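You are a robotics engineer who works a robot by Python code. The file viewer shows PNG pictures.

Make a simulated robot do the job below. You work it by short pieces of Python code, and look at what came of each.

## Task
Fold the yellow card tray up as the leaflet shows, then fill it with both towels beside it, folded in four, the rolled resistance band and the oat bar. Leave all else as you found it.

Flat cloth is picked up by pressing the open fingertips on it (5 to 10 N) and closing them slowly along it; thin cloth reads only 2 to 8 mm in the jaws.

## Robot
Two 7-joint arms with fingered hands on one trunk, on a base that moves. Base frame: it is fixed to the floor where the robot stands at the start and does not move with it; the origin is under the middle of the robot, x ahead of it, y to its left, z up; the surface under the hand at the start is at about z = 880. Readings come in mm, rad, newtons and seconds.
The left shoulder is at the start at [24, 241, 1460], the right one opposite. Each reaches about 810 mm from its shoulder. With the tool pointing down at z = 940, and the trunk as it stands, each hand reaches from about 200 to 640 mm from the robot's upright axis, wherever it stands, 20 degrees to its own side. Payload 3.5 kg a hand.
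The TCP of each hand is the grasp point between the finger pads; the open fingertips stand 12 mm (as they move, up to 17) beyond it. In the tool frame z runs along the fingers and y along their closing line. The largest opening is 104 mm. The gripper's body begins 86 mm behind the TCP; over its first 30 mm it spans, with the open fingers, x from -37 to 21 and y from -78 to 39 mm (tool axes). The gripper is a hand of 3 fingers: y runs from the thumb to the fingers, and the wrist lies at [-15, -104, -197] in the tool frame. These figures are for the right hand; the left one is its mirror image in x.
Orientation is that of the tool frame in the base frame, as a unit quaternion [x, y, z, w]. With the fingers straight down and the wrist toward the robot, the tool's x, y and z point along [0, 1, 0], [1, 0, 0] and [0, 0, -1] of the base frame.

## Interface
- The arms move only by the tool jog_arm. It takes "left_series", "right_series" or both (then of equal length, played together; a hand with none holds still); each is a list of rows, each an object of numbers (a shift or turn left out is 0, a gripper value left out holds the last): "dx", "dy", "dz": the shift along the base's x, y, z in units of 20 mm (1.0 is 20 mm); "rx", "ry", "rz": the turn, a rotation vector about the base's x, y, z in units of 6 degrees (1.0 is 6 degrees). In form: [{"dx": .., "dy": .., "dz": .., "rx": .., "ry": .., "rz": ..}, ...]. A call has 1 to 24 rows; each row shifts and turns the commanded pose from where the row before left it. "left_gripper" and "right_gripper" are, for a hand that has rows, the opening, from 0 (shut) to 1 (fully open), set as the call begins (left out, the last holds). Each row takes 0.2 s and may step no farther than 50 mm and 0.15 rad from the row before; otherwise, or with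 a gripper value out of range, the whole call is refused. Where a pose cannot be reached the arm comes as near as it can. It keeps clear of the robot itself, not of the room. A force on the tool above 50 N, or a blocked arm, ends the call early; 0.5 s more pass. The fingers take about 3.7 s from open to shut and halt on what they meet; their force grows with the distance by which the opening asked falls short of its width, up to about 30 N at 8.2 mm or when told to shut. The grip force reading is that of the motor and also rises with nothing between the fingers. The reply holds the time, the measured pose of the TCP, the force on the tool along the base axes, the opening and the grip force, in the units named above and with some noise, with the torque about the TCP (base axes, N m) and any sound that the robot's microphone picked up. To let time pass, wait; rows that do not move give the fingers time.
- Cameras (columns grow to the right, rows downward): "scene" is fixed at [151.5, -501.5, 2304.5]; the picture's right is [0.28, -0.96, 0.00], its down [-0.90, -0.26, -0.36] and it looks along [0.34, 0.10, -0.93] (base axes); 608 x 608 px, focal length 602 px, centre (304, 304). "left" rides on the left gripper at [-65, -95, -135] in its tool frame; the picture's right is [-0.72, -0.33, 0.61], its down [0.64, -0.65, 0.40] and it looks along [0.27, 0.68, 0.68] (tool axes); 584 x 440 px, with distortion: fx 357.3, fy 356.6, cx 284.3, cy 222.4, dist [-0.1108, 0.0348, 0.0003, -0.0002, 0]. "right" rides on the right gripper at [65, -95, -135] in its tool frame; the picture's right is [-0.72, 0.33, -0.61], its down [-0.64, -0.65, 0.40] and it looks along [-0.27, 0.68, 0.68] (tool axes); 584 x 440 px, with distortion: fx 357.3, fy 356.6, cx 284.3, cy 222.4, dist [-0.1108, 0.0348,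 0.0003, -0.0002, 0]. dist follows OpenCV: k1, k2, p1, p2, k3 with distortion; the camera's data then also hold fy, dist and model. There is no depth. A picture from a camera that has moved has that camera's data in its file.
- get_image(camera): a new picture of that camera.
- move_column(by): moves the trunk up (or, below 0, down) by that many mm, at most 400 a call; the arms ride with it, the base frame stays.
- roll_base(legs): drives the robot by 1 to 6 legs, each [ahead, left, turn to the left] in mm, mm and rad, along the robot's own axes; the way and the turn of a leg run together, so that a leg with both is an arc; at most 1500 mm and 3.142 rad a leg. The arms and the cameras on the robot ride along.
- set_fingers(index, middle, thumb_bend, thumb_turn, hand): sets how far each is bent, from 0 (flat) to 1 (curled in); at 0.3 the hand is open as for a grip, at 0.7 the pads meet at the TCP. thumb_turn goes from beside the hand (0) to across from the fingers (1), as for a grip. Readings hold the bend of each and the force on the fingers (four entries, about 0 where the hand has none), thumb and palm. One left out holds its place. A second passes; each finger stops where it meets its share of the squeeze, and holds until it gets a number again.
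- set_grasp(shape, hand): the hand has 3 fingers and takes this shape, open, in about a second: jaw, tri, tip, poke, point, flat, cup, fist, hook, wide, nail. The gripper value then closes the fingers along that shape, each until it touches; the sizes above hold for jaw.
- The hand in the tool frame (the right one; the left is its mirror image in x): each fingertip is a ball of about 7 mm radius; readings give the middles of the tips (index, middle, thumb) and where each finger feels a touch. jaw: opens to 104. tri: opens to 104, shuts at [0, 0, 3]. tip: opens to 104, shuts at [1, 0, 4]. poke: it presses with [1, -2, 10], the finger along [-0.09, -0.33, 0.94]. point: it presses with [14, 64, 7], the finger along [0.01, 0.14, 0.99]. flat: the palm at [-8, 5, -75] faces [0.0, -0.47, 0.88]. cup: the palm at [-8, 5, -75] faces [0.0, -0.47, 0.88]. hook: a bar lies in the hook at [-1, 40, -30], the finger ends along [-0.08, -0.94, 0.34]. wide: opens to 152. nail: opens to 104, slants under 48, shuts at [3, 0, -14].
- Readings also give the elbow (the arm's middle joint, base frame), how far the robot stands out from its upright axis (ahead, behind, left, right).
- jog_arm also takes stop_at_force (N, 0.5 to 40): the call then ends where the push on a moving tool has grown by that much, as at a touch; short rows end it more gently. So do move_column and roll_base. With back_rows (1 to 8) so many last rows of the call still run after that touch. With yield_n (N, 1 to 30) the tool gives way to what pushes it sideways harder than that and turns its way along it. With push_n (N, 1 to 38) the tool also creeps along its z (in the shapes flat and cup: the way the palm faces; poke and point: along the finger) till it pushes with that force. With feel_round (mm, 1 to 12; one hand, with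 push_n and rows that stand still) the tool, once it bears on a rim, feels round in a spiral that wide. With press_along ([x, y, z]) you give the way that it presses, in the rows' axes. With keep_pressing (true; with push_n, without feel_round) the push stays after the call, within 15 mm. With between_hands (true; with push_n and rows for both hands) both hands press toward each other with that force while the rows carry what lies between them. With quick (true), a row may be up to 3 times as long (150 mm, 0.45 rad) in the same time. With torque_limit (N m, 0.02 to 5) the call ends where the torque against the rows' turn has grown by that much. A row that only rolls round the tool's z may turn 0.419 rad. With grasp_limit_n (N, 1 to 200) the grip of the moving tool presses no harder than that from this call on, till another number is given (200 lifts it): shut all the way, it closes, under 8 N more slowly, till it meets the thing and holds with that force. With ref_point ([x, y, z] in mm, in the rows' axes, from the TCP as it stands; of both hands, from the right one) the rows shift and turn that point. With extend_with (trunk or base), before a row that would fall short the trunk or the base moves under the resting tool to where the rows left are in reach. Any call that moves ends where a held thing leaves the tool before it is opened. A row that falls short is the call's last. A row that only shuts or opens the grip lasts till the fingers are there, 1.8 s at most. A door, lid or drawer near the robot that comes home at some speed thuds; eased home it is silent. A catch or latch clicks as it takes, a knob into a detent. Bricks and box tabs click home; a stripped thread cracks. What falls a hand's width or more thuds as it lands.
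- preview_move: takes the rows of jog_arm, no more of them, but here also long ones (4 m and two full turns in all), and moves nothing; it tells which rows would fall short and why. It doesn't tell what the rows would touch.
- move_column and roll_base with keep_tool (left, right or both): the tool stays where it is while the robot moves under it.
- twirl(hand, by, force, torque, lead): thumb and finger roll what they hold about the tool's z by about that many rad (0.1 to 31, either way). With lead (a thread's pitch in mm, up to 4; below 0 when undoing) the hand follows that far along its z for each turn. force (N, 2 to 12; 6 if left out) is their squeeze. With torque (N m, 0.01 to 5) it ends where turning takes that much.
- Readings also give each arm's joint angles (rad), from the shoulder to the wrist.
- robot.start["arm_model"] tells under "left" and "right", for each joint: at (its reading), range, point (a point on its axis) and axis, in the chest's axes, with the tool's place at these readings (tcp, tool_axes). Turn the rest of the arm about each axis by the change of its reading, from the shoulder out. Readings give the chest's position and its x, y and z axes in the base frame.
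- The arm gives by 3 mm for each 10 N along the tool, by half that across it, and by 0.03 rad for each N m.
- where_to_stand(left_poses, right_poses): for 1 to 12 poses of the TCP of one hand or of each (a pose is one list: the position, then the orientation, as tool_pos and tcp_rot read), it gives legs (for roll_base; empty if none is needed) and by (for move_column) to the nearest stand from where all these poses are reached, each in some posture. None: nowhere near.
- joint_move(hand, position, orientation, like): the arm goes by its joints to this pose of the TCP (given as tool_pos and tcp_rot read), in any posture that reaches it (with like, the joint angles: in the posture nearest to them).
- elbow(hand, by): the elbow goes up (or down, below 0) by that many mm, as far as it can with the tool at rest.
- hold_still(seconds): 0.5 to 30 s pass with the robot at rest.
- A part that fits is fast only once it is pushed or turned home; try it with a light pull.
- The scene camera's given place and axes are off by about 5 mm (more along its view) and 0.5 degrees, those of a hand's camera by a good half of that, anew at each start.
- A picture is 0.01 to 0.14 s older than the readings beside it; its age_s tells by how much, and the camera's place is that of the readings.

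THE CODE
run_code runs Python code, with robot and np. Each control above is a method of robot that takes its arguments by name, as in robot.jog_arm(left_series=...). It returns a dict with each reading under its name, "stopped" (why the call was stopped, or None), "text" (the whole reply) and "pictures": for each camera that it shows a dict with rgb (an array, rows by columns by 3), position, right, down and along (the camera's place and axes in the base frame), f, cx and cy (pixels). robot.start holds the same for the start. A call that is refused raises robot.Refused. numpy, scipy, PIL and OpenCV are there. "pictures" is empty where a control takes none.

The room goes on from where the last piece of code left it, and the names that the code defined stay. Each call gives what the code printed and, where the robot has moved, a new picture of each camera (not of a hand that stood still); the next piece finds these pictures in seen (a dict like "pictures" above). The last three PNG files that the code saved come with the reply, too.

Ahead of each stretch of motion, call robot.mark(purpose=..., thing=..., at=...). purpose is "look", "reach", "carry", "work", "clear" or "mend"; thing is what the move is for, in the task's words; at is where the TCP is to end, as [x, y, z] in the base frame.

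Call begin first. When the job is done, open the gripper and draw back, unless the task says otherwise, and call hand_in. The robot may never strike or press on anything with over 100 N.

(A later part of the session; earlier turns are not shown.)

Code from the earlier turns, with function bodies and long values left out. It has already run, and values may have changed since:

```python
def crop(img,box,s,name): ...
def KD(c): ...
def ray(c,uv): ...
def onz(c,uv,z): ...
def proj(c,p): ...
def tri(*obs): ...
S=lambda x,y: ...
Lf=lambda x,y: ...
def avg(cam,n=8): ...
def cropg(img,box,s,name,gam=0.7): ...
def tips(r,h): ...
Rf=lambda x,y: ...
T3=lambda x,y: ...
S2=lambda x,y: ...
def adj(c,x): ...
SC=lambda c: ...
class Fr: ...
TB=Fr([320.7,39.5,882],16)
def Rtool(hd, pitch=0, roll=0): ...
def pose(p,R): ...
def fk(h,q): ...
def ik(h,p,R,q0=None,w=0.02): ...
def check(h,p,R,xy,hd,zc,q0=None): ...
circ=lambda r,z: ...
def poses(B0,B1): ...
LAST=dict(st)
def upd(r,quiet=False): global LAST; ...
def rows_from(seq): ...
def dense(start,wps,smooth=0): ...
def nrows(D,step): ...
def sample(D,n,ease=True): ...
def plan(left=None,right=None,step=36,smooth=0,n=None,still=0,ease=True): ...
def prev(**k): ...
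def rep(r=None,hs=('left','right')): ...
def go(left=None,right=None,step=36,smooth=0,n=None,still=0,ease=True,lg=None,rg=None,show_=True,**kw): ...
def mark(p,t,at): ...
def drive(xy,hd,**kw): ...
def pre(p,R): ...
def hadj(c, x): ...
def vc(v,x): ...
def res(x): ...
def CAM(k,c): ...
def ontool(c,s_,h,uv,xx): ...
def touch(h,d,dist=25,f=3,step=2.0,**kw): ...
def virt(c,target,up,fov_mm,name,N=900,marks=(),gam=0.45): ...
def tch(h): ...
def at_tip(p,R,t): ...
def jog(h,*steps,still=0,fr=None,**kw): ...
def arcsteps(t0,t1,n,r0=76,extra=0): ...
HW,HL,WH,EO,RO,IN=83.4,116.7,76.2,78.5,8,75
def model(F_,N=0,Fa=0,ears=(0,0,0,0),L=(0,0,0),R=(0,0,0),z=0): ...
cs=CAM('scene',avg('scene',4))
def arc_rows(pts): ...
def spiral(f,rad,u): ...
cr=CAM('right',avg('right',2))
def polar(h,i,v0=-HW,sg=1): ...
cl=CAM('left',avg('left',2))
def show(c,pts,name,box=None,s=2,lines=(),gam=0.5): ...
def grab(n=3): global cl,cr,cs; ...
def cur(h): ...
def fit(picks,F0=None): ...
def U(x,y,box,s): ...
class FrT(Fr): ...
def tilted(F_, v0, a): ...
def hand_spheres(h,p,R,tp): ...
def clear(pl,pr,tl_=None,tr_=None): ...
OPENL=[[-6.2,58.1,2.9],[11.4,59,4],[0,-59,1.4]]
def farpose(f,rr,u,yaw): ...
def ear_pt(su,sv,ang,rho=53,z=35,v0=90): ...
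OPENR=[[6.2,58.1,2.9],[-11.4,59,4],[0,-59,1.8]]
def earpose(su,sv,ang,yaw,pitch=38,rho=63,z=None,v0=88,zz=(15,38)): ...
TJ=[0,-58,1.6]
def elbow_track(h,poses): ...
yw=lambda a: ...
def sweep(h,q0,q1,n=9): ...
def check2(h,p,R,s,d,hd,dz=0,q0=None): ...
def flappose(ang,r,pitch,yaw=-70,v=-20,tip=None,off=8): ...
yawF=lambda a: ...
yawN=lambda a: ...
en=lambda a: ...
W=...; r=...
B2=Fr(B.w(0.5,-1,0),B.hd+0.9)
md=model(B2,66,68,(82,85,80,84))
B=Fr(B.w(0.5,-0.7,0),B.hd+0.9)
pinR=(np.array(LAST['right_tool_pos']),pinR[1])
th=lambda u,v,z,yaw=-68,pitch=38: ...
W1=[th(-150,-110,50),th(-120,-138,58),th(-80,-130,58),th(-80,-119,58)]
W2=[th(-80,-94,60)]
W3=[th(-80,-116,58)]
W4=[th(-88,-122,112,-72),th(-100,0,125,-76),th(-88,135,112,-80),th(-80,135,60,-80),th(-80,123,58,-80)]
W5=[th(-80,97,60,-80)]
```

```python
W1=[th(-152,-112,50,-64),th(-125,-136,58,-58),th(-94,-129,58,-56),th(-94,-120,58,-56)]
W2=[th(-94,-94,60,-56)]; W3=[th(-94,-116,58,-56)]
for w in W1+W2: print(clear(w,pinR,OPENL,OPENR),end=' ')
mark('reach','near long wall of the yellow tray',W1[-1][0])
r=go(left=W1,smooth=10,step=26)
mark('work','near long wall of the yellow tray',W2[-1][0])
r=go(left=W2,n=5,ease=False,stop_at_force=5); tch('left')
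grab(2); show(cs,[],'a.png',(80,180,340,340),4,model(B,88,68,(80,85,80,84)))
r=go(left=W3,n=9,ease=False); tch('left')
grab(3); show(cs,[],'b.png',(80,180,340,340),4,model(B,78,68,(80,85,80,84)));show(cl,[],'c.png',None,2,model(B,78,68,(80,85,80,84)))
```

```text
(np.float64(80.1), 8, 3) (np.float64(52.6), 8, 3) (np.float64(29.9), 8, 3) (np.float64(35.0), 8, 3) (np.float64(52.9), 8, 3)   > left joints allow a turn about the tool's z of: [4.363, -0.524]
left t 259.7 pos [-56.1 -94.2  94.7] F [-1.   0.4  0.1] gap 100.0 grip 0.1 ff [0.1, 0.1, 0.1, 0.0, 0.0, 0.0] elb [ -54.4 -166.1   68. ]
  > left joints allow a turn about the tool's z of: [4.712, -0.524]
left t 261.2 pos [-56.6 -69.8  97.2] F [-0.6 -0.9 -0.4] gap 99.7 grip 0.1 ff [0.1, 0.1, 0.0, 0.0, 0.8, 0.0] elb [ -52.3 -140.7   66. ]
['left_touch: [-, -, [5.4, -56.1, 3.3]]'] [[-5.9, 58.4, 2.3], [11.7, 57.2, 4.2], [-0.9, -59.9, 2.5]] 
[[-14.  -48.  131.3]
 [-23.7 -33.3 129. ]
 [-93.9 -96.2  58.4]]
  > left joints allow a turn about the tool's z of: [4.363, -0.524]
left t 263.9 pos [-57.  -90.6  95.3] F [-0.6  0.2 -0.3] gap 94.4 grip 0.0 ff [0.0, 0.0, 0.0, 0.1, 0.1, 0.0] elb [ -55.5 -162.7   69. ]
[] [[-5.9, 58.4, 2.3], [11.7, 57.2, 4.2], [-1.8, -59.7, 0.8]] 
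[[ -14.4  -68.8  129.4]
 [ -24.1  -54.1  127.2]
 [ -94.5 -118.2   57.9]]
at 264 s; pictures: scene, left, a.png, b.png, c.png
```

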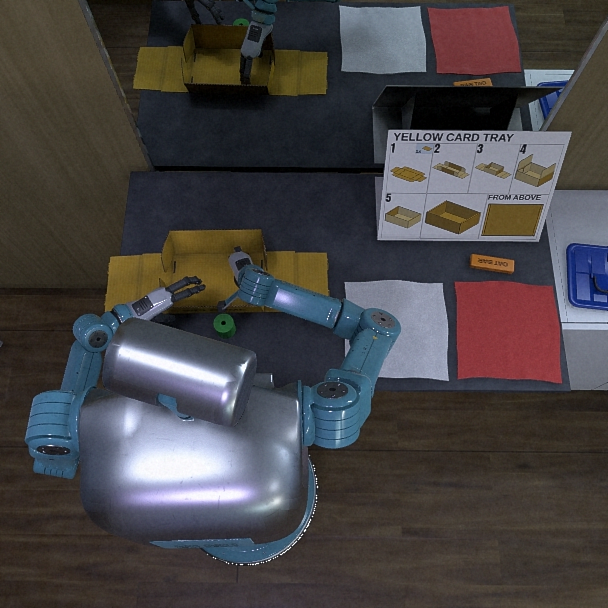

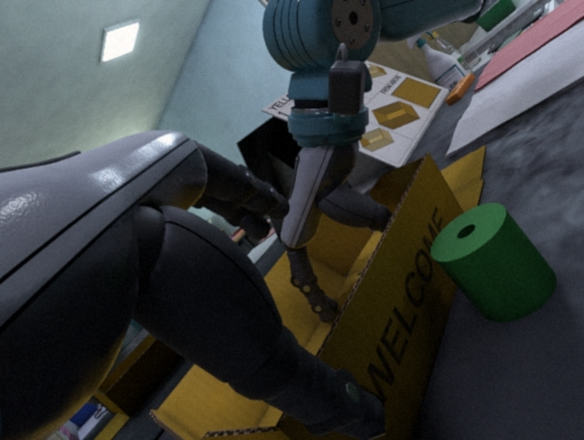

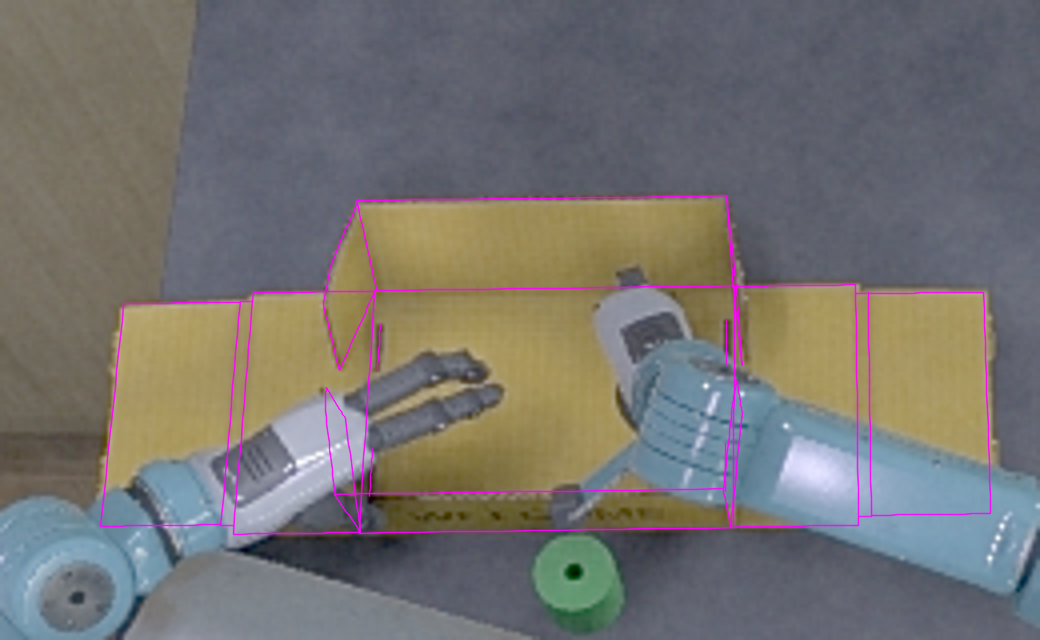

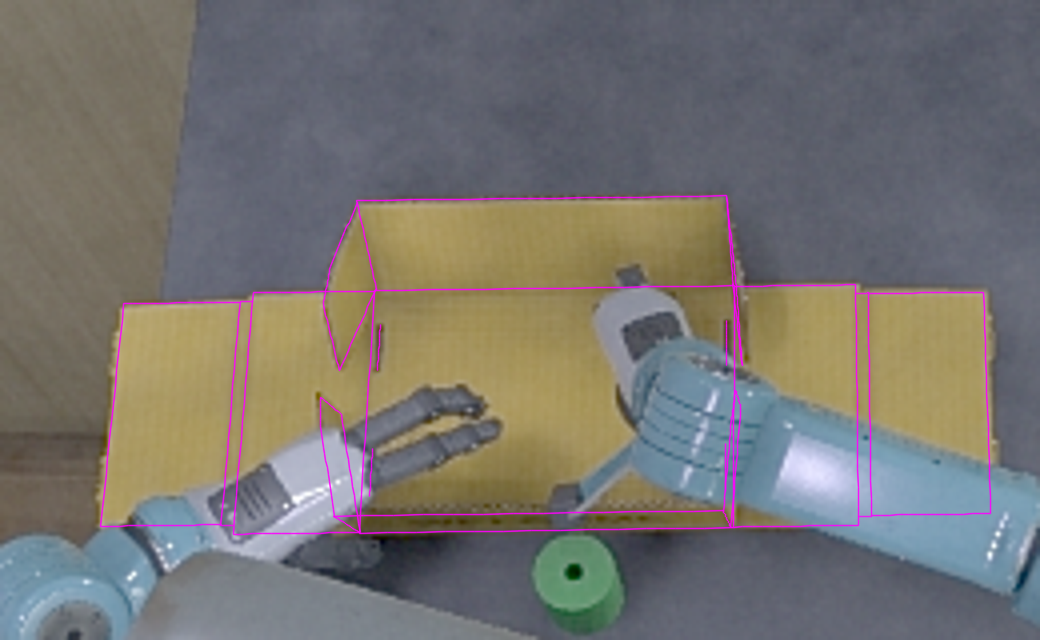

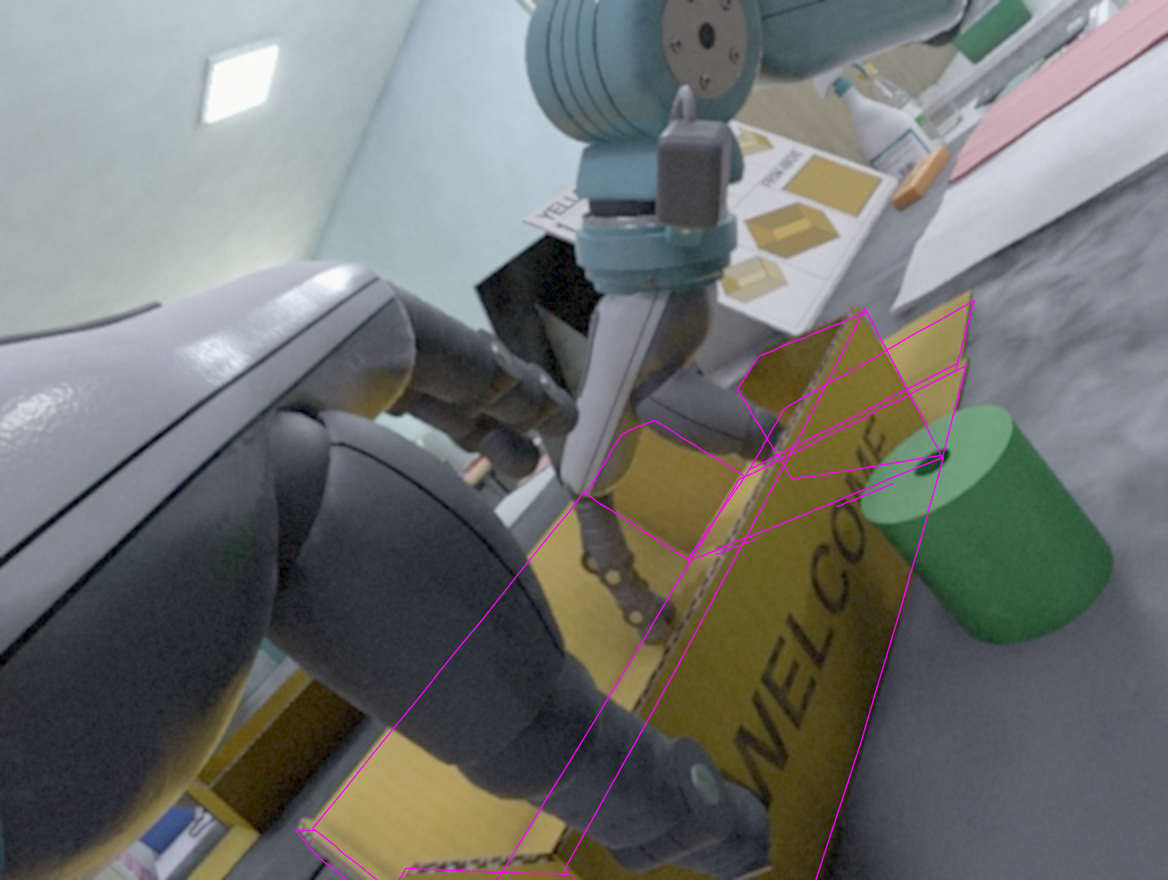

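```python
W4=[th(-94,-118,108,-60),th(-92,0,116,-66),th(-90,132,104,-72),th(-88,131,60,-72),th(-88,123,58,-72)]
W5=[th(-88,96,60,-72)]; W6=[th(-88,116,58,-72)]
print([clear(w,pinR,OPENL,OPENR)[0] for w in W4+W5]); prev(left=W4,smooth=14,step=30)
mark('reach','far long wall of the yellow tray',W4[-1][0])
r=go(left=W4,smooth=14,step=30); print(LAST['left_joint angles'])
mark('work','far long wall of the yellow tray',W5[-1][0])
r=go(left=W5,n=5,ease=False,stop_at_force=5); tch('left')
grab(2); show(cs,[],'a.png',(80,180,340,340),4,model(B,80,88,(80,85,80,84)))
r=go(left=W6,n=9,ease=False); tch('left')
grab(3); show(cs,[],'b.png',(80,180,340,340),4,model(B,80,78,(80,85,80,84)));show(cl,[],'c.png',None,2,model(B,80,78,(80,85,80,84)))
```

```text
[np.float64(38.6), np.float64(72.9), np.float64(135.0), np.float64(110.2), np.float64(103.2), np.float64(86.4)]
preview 14 every row is in reach
left fingertips at the last pose, as now bent (base frame): [[794.0, -91.0, 1012.0], [808.0, -81.0, 1011.0], [744.0, -11.0, 940.0]]
  > left joints allow a turn about the tool's z of: [0.524, -3.491]
left t 269.4 pos [-45.4 136.6  95.9] F [-0.8  0.5 -0.3] gap 94.4 grip 0.1 ff [0.1, 0.0, 0.0, 0.1, 0.0, 0.0] elb [-15.6  81.8 156. ]
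[0.857, 0.211, -0.302, 1.079, 1.567, -1.194, -1.241]
  > left joints allow a turn about the tool's z of: [1.047, -2.793]
left t 271.0 pos [-45.  110.4  96.5] F [-1.2  1.7 -0.2] gap 91.8 grip 0.0 ff [0.1, 0.0, 0.0, 0.0, 0.8, 0.0] elb [-26.3  58.8 137. ]
['left_touch: [-, -, [-9.2, -61.0, -21.5]]'] [[-5.9, 58.4, 2.3], [11.7, 57.2, 4.2], [0.3, -58.1, 0.9]] 
[[  2.  119.7 130.5]
 [ -3.3 136.5 128.3]
 [-88.2  96.5  60.2]]
  > left joints allow a turn about the tool's z of: [0.698, -3.665]
left t 273.6 pos [-45.7 129.3  95.2] F [-0.7  0.2 -0.8] gap 101.6 grip 0.0 ff [0.0, 0.1, 0.1, 0.0, 0.1, 0.0] elb [-18.2  76.3 151. ]
[] [[-5.9, 58.4, 2.3], [11.7, 57.2, 4.2], [-0.3, -60.5, 2.4]] 
[[  1.4 138.1 129.2]
 [ -3.8 155.  127. ]
 [-89.7 114.8  56.2]]
at 274 s; pictures: scene, left, a.png, b.png, c.png
```

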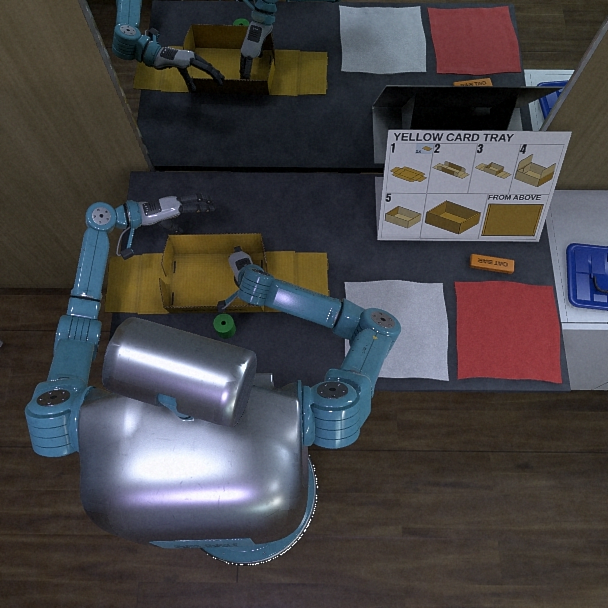

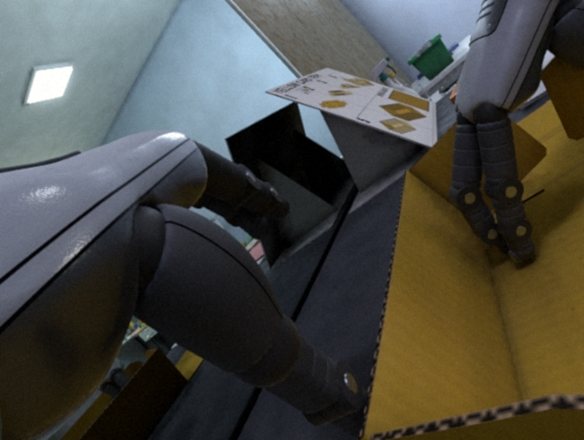

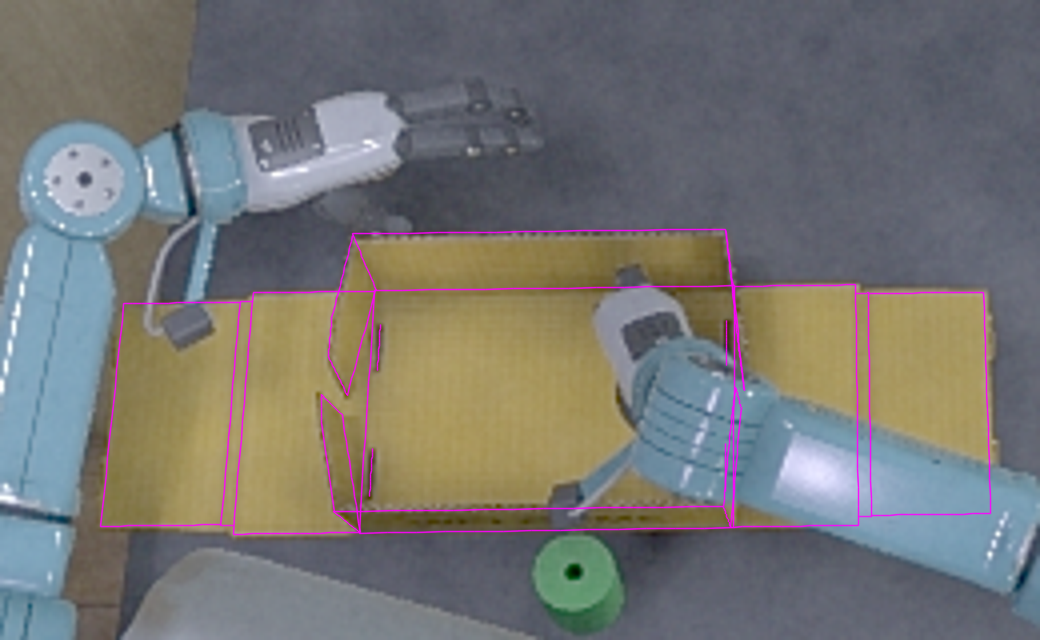

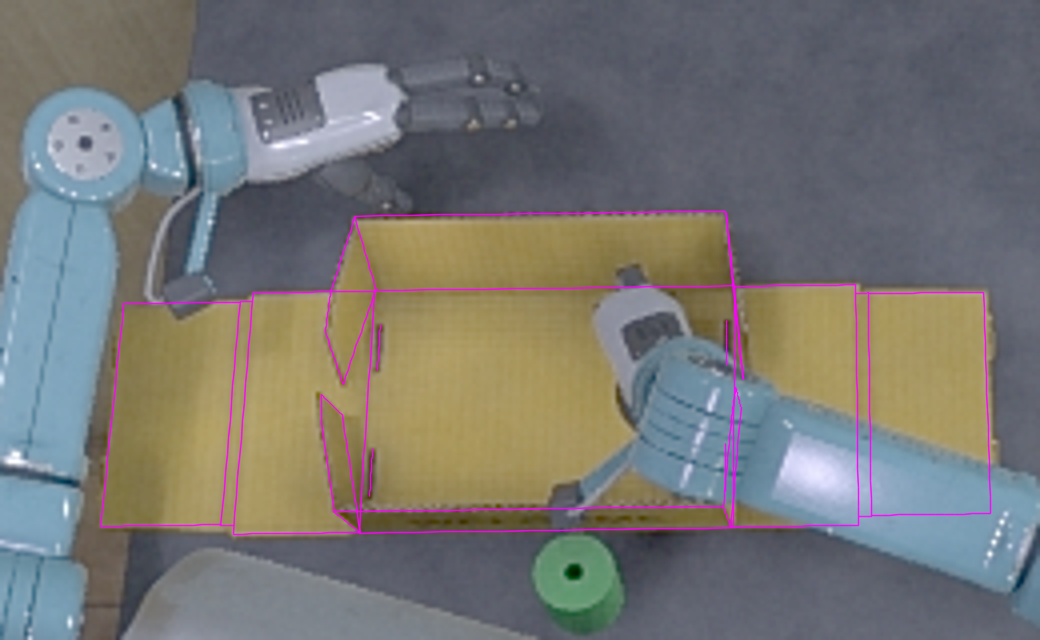

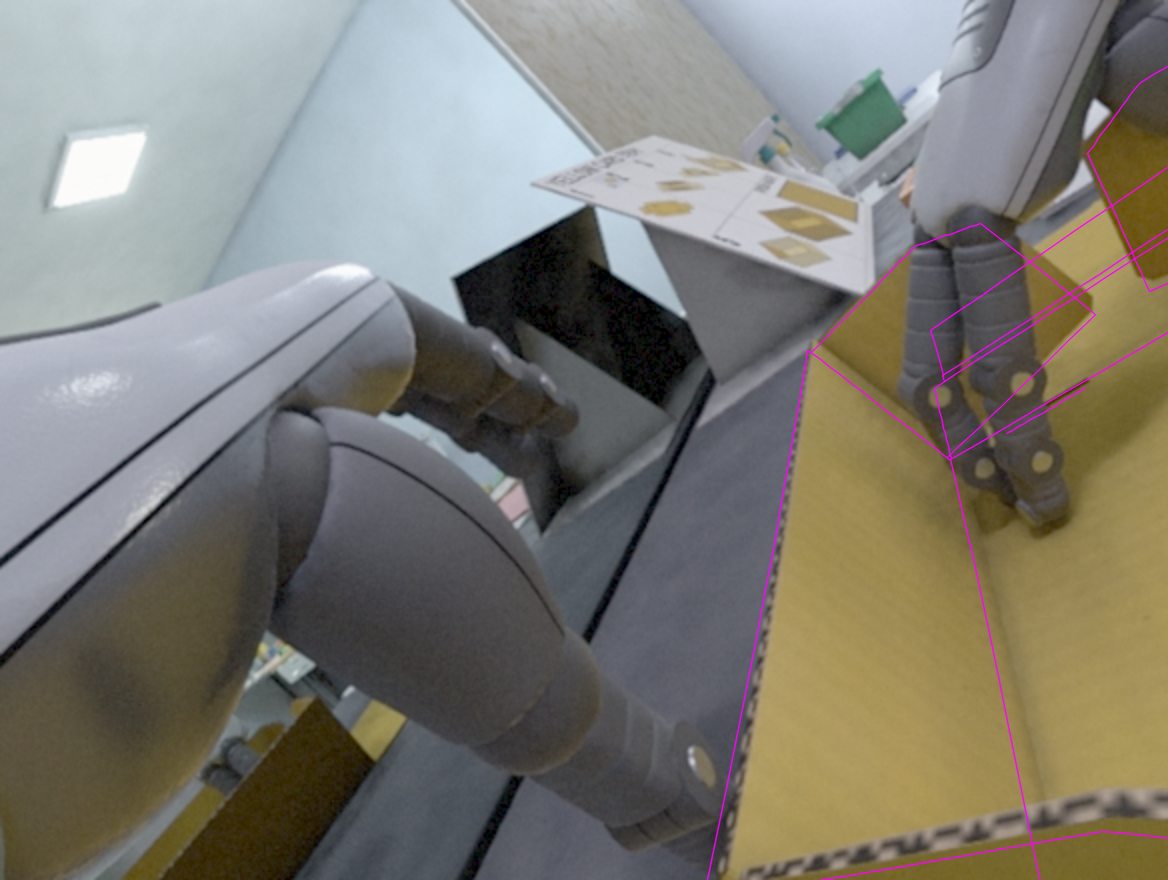

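```python
FW=np.array([3,83,-12.])
fp=lambda u,v,z,yaw,pitch,tip=None: at_tip(B.w(u,v,z),Rtool(B.hd+yaw,pitch),FW if tip is None else tip)
for nm,w in (('hover',fp(-300,-30,150,-64,44)),('down',fp(-300,-35,-16,-62,46)),('in',fp(-267,-35,-14,-62,46))):
    print(nm,B.l(w[0]).round(),elbow_track('left',[w]).round(), check2('left',*w,288.3,-188.2,17.7,0,LAST['left_joint angles'])[0].round(2))
W=[th(-130,122,75,-72),fp(-230,80,175,-68,41),fp(-296,-25,130,-64,44)]
prev(left=W+[fp(-300,-35,-16,-62,46),fp(-267,-35,-14,-62,46)],smooth=15,step=36)
mark('reach','left end flap of the yellow tray',fp(-267,-35,-14,-62,46)[0])
r=go(left=W,smooth=15,step=32)
r=upd(robot.set_grasp(shape='wide',hand='left')); print(LAST['left_fingertips'],LAST['left_bend'],LAST['left_finger_gap'])
```

```text
hover [-345.  -55.   84.] [[-135. -105.  114.    0.]] [ 0.2  0.6  0.5  1.4  1.9 -1.6 -1.4]
down [-342.  -61.  -84.] [[-122.  -73.  111.    0.]] [ 0.3  0.6  0.2  0.8  1.9 -1.6 -2. ]
in [-309.  -61.  -82.] [[-105.  -95.   95.    0.]] [ 0.2  0.5  0.3  1.   1.9 -1.6 -1.9]
preview 19 every row is in reach
left fingertips at the last pose, as now bent (base frame): [[532.0, 112.0, 840.0], [544.0, 124.0, 839.0], [478.0, 175.0, 755.0]]
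  > left joints allow a turn about the tool's z of: [1.92, -3.84]
left t 279.1 pos [-340.8  -50.4   63. ] F [-1.   0.4 -0.4] gap 101.6 grip 0.1 ff [0.1, 0.1, 0.0, 0.0, 0.1, 0.0] elb [-151.3 -112.3  125. ]
[[-6.5, 82.1, -12.7], [12.2, 81.1, -12.1], [-2.2, -83.4, -14.8]] [0.15, 0.17, 0.0, 1.0] 150.6
at 280 s; pictures: scene, left
```

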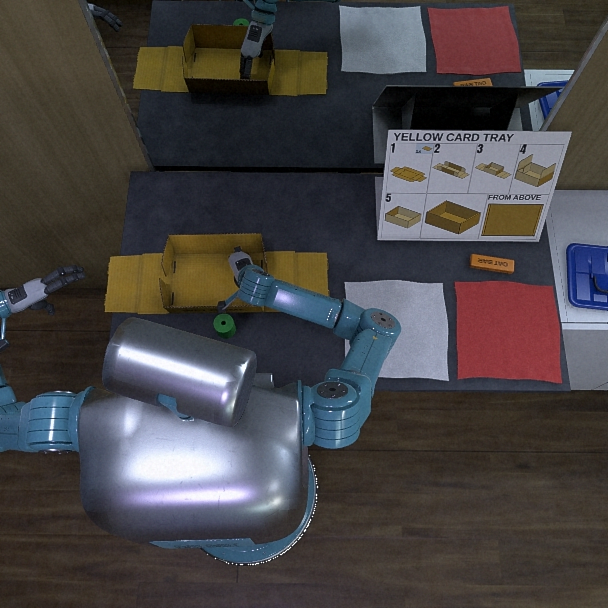

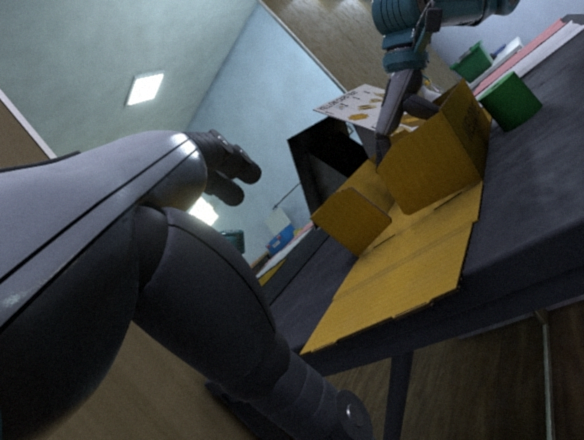

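```python
FW=np.array([2.9,81.6,-12.4])
W=[fp(-304,-35,30,-66,46),fp(-302,-35,-26,-66,48)]
prev(left=W+[fp(-272,-35,-26,-66,48)],step=30)
r=go(left=W,smooth=10,step=30); tch('left'); print(LAST['left_joint angles'])
grab(4)
edge=[TB.w(np.array([[-1.3,0,-2],[-1.3,600,-2.]]))]
md=model(B,80,79,(78,85,80,84))
show(cl,tips(LAST,'left'),'b.png',None,2,md+edge); show(cs,tips(LAST,'left'),'a.png',(20,200,220,340),6,md+edge)
```

```text
preview 8 every row is in reach
left fingertips at the last pose, as now bent (base frame): [[534.0, 114.0, 858.0], [549.0, 124.0, 858.0], [466.0, 201.0, 736.0]]
  > left joints allow a turn about the tool's z of: [0.0, 0.0]
left t 284.2 pos [-341.5  -56.6  -93.3] F [-1.1  0.2 -0.6] gap 152.0 grip 0.1 ff [0.0, 0.1, 0.1, 0.0, 0.1, 0.0] elb [-127.6    6.7  153. ]
[] [[-5.8, 82.1, -13.7], [11.7, 83.3, -13.3], [-0.8, -83.1, -14.7]] 
[[-298.4  -43.6  -23.1]
 [-304.5  -27.2  -22.4]
 [-401.8  -84.5 -145.3]]
[0.642, 0.572, 0.272, 0.154, 1.651, -1.826, -2.297]
at 284 s; pictures: scene, left, b.png, a.png
```

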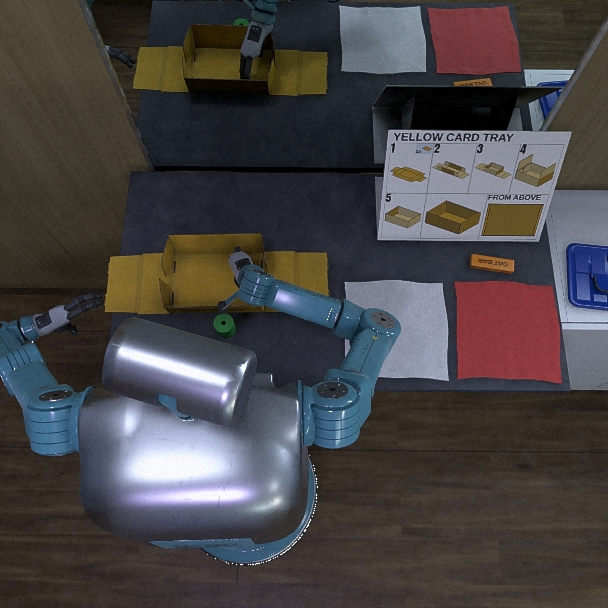

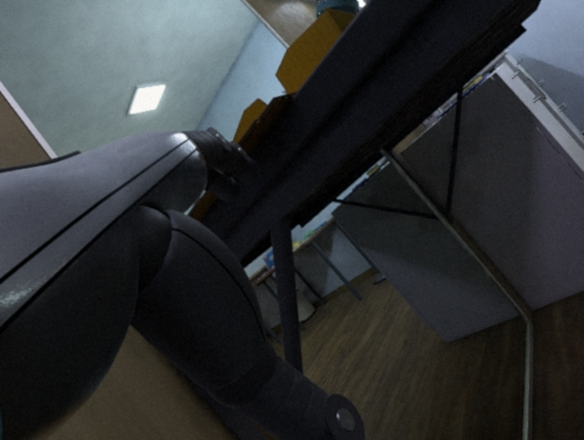

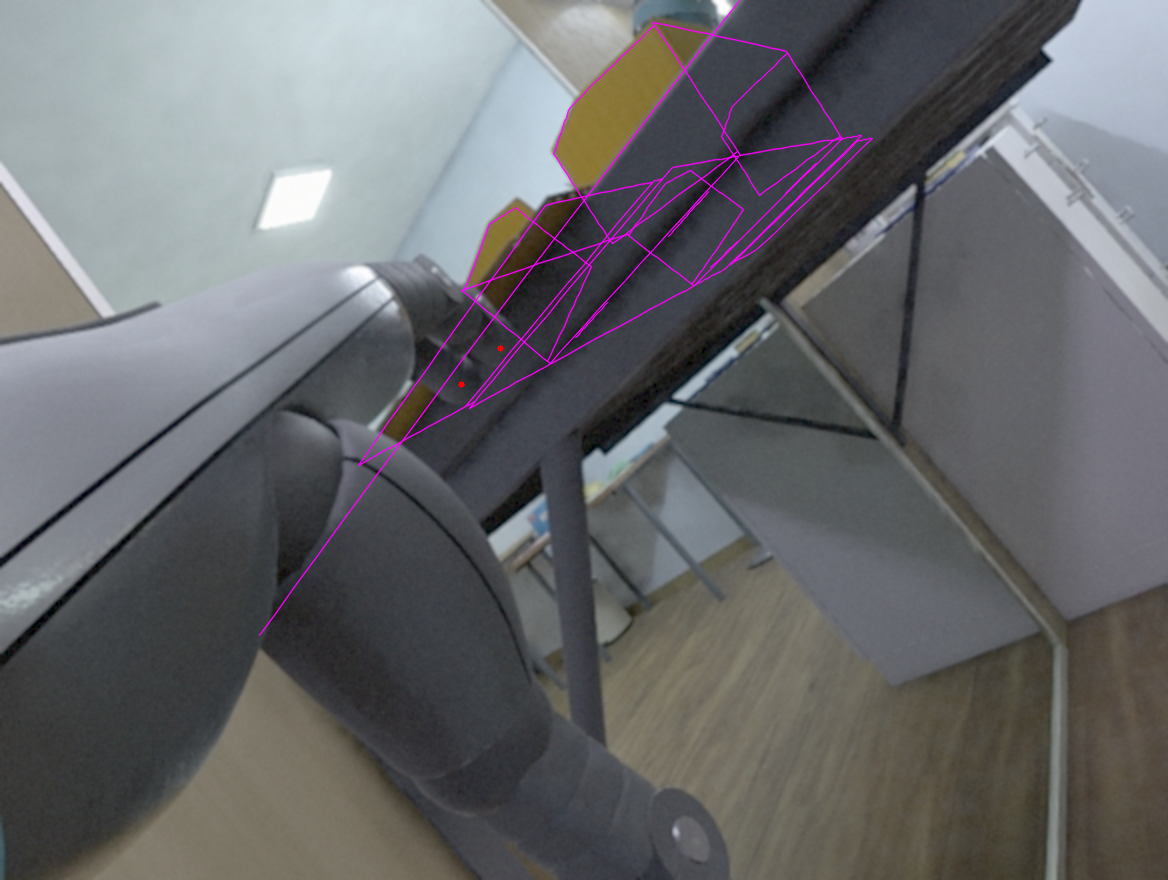

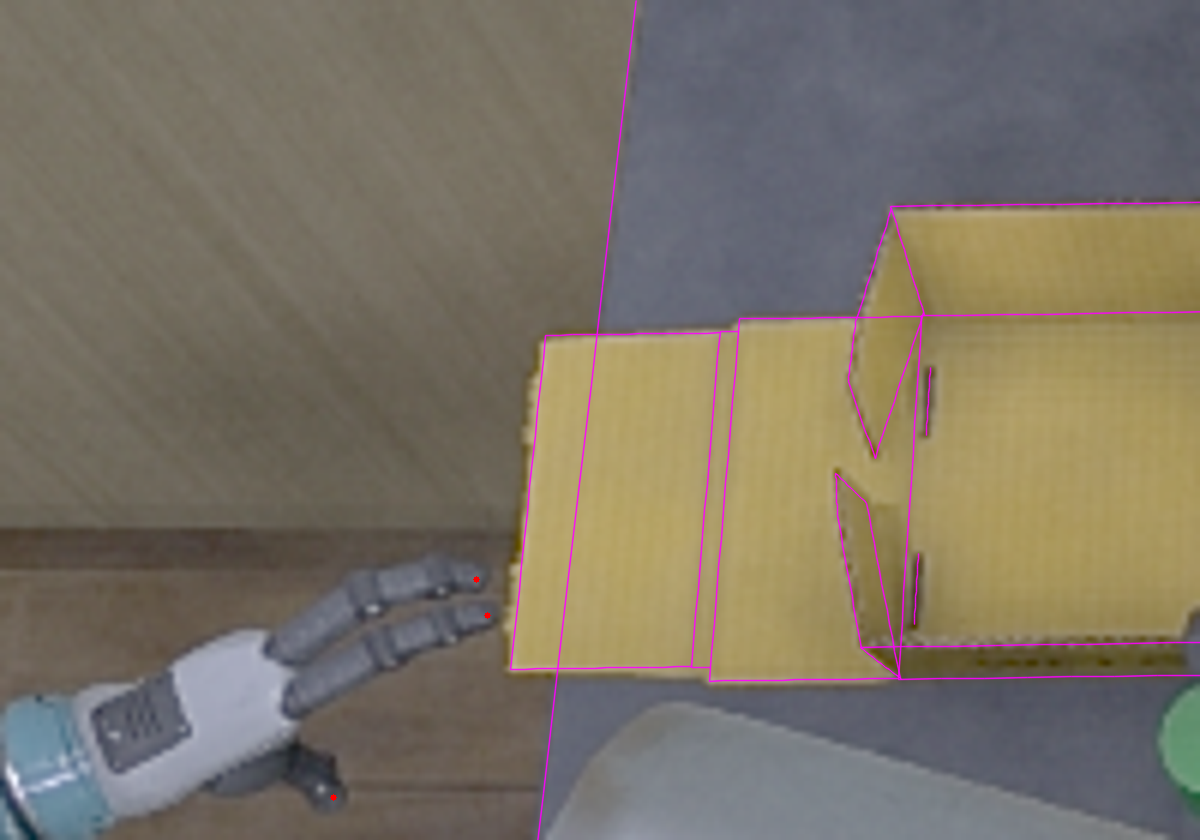

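```python
q=np.array(LAST['left_joint angles'])
for q4 in (0.035,0.1,0.15,0.2,0.3,0.4,0.5,0.6,0.8):
    qq=q.copy(); qq[3]=q4; _,_,pts=fk('left',qq); print(q4,np.linalg.norm(pts[5]-pts[1]).round(1),end='; ')
print()
FW=np.array([2.9,82.7,-13.5])
def lift(al,r=None,off=9.3):
    a=np.radians(al); r=np.interp(al,[0,8,35,90],[155,152,135,130]) if r is None else r
    return fp(-HL-r*np.cos(a)-off*np.sin(a),np.interp(al,[0,70],[-35,-8]),r*np.sin(a)-off*np.cos(a),np.interp(al,[0,80],[-66,-82]),48)
W0=[fp(-272,-35,-25,-66,48)]
W=W0+[lift(a) for a in range(0,31,3)]
prev(left=W,n=14)
prev(left=W0+[lift(a) for a in range(0,91,3)],n=24)
```

```text
0.035 580.9; 0.1 582.1; 0.15 582.6; 0.2 582.8; 0.3 582.1; 0.4 579.8; 0.5 576.2; 0.6 571.1; 0.8 556.6; 
preview 14 every row is in reach
left fingertips at the last pose, as now bent (base frame): [[554.0, 89.0, 942.0], [570.0, 98.0, 942.0], [495.0, 183.0, 820.0]]
preview 24 every row is in reach
left fingertips at the last pose, as now bent (base frame): [[602.0, -15.0, 1010.0], [619.0, -9.0, 1010.0], [560.0, 88.0, 889.0]]
at 286 s; pictures: scene
```

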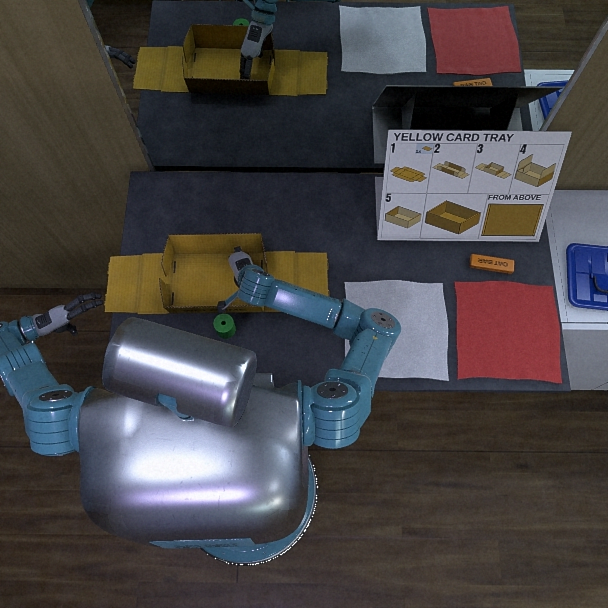

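```python
r=go(left=W0,n=4,stop_at_force=5); tch('left'); print(LAST['left_joint angles'])
if LAST['left_joint angles'][3]>0.25 and not r['stopped']:
    mark('work','left end wall of the yellow tray',lift(90)[0])
    r=go(left=[lift(a) for a in range(0,25,3)],n=10,ease=False,stop_at_force=8); tch('left'); print(LAST['left_joint angles'])
grab(3); md=model(B,80,79,(78,85,80,84),L=(24,0,0))
show(cl,tips(LAST,'left'),'b.png',None,2,md); show(cs,tips(LAST,'left'),'a.png',(20,200,220,340),6,md)
```

```text
> left joints allow a turn about the tool's z of: [0.175, -4.887]
left t 290.2 pos [-313.2  -55.   -97.3] F [-0.8  0.5 -0.9] gap 152.0 grip 0.1 ff [0.0, 0.0, 0.1, 0.0, 0.0, 0.0] elb [-105.9  -41.1  111. ]
[] [[-5.8, 82.1, -13.7], [11.7, 83.3, -13.3], [-0.8, -83.1, -14.7]] 
[[-270.   -41.8  -27.2]
 [-276.2  -25.4  -26.6]
 [-373.6  -83.1 -149.1]]
[0.398, 0.494, 0.258, 0.602, 1.813, -1.721, -2.08]
  > left joints allow a turn about the tool's z of: [1.396, -4.189]
left t 294.0 pos [-291.9  -43.2  -21.2] F [-2.1 -0.2 -1.6] gap 151.8 grip 0.1 ff [0.0, 0.9, 0.1, 0.0, 0.1, 0.0] elb [-102.9  -66.9  100. ]
['left_touch: [-, [9.0, 93.7, -30.3], -]'] [[-5.8, 82.1, -13.7], [9.7, 83.1, -13.4], [-0.8, -83.1, -14.7]] 
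[[-247.9  -34.    49.1]
 [-252.1  -19.1   49.6]
 [-354.3  -65.8  -73.3]]
[0.297, 0.482, 0.291, 1.059, 1.859, -1.707, -1.735]
at 294 s; pictures: scene, left, b.png, a.png
```

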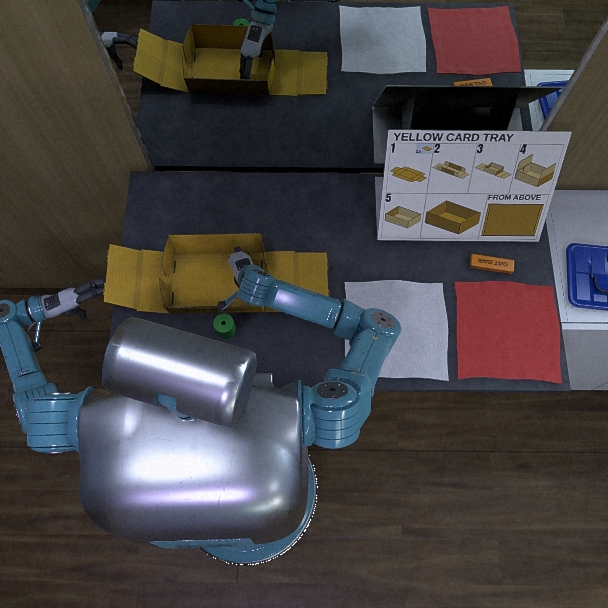

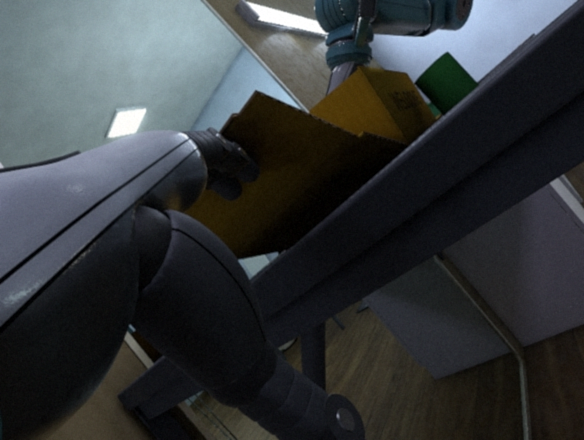

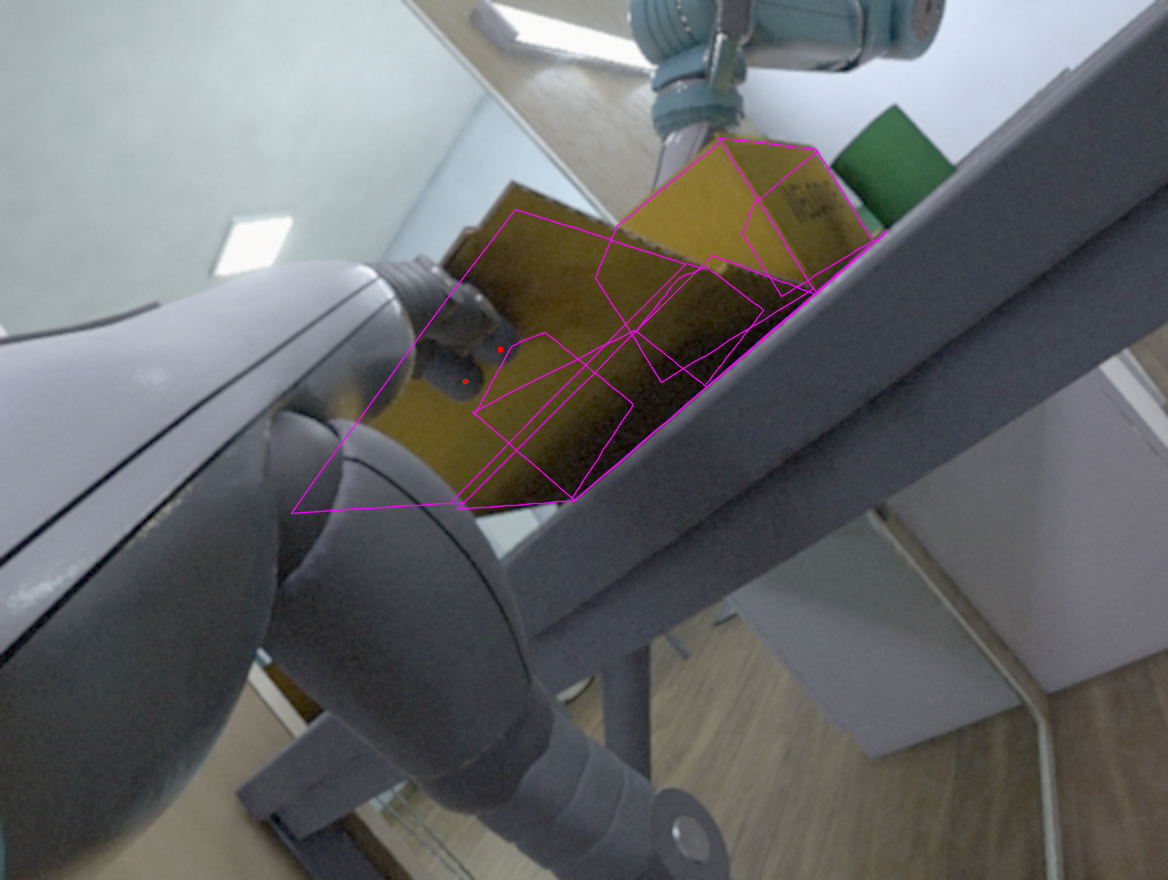

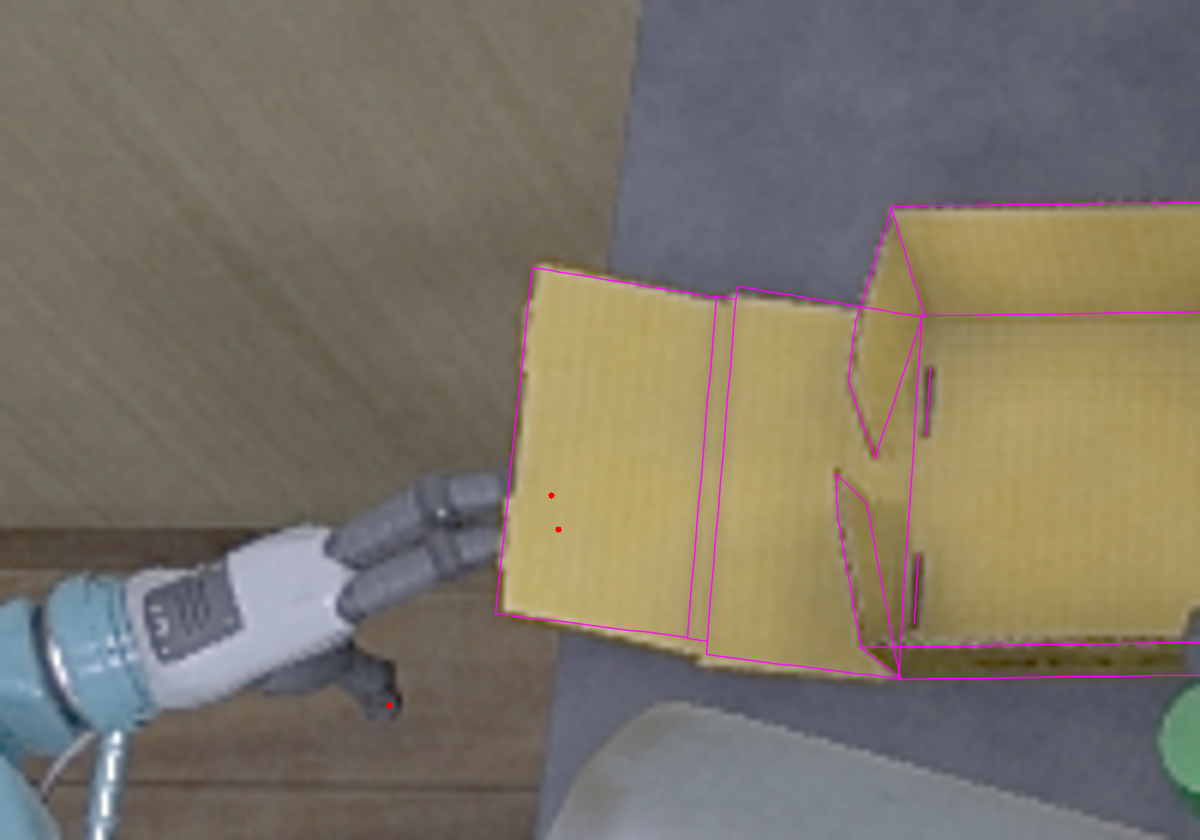

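```python
r=go(left=[lift(a,np.interp(a,[24,40,55],[142,132,127])) for a in range(27,56,2)],n=10,ease=False,stop_at_force=8); tch('left'); print(LAST['left_joint angles'])
grab(3); md=model(B,80,79,(78,85,80,84),L=(48,9,9))
show(cl,tips(LAST,'left'),'b.png',None,2,md); show(cs,tips(LAST,'left'),'a.png',(20,200,220,340),6,md)
```

```text
> left joints allow a turn about the tool's z of: [1.745, -4.014]
left t 299.6 pos [-240.8  -27.1   27.8] F [-1.9  0.3 -0.9] gap 151.8 grip 0.1 ff [1.2, 0.0, 0.0, 0.1, 0.0, 0.1] elb [-90.3 -51.8  98. ]
['left_touch: [[-11.1, 88.7, -10.1], -, -]'] [[-6.4, 82.7, -13.6], [10.9, 83.3, -13.8], [-0.8, -83.1, -14.7]] 
[[-195.2  -23.6   98.4]
 [-198.9   -6.7   99. ]
 [-305.4  -42.5  -24.2]]
[0.344, 0.44, 0.223, 1.257, 1.847, -1.689, -1.548]
at 300 s; pictures: scene, left, b.png, a.png
```

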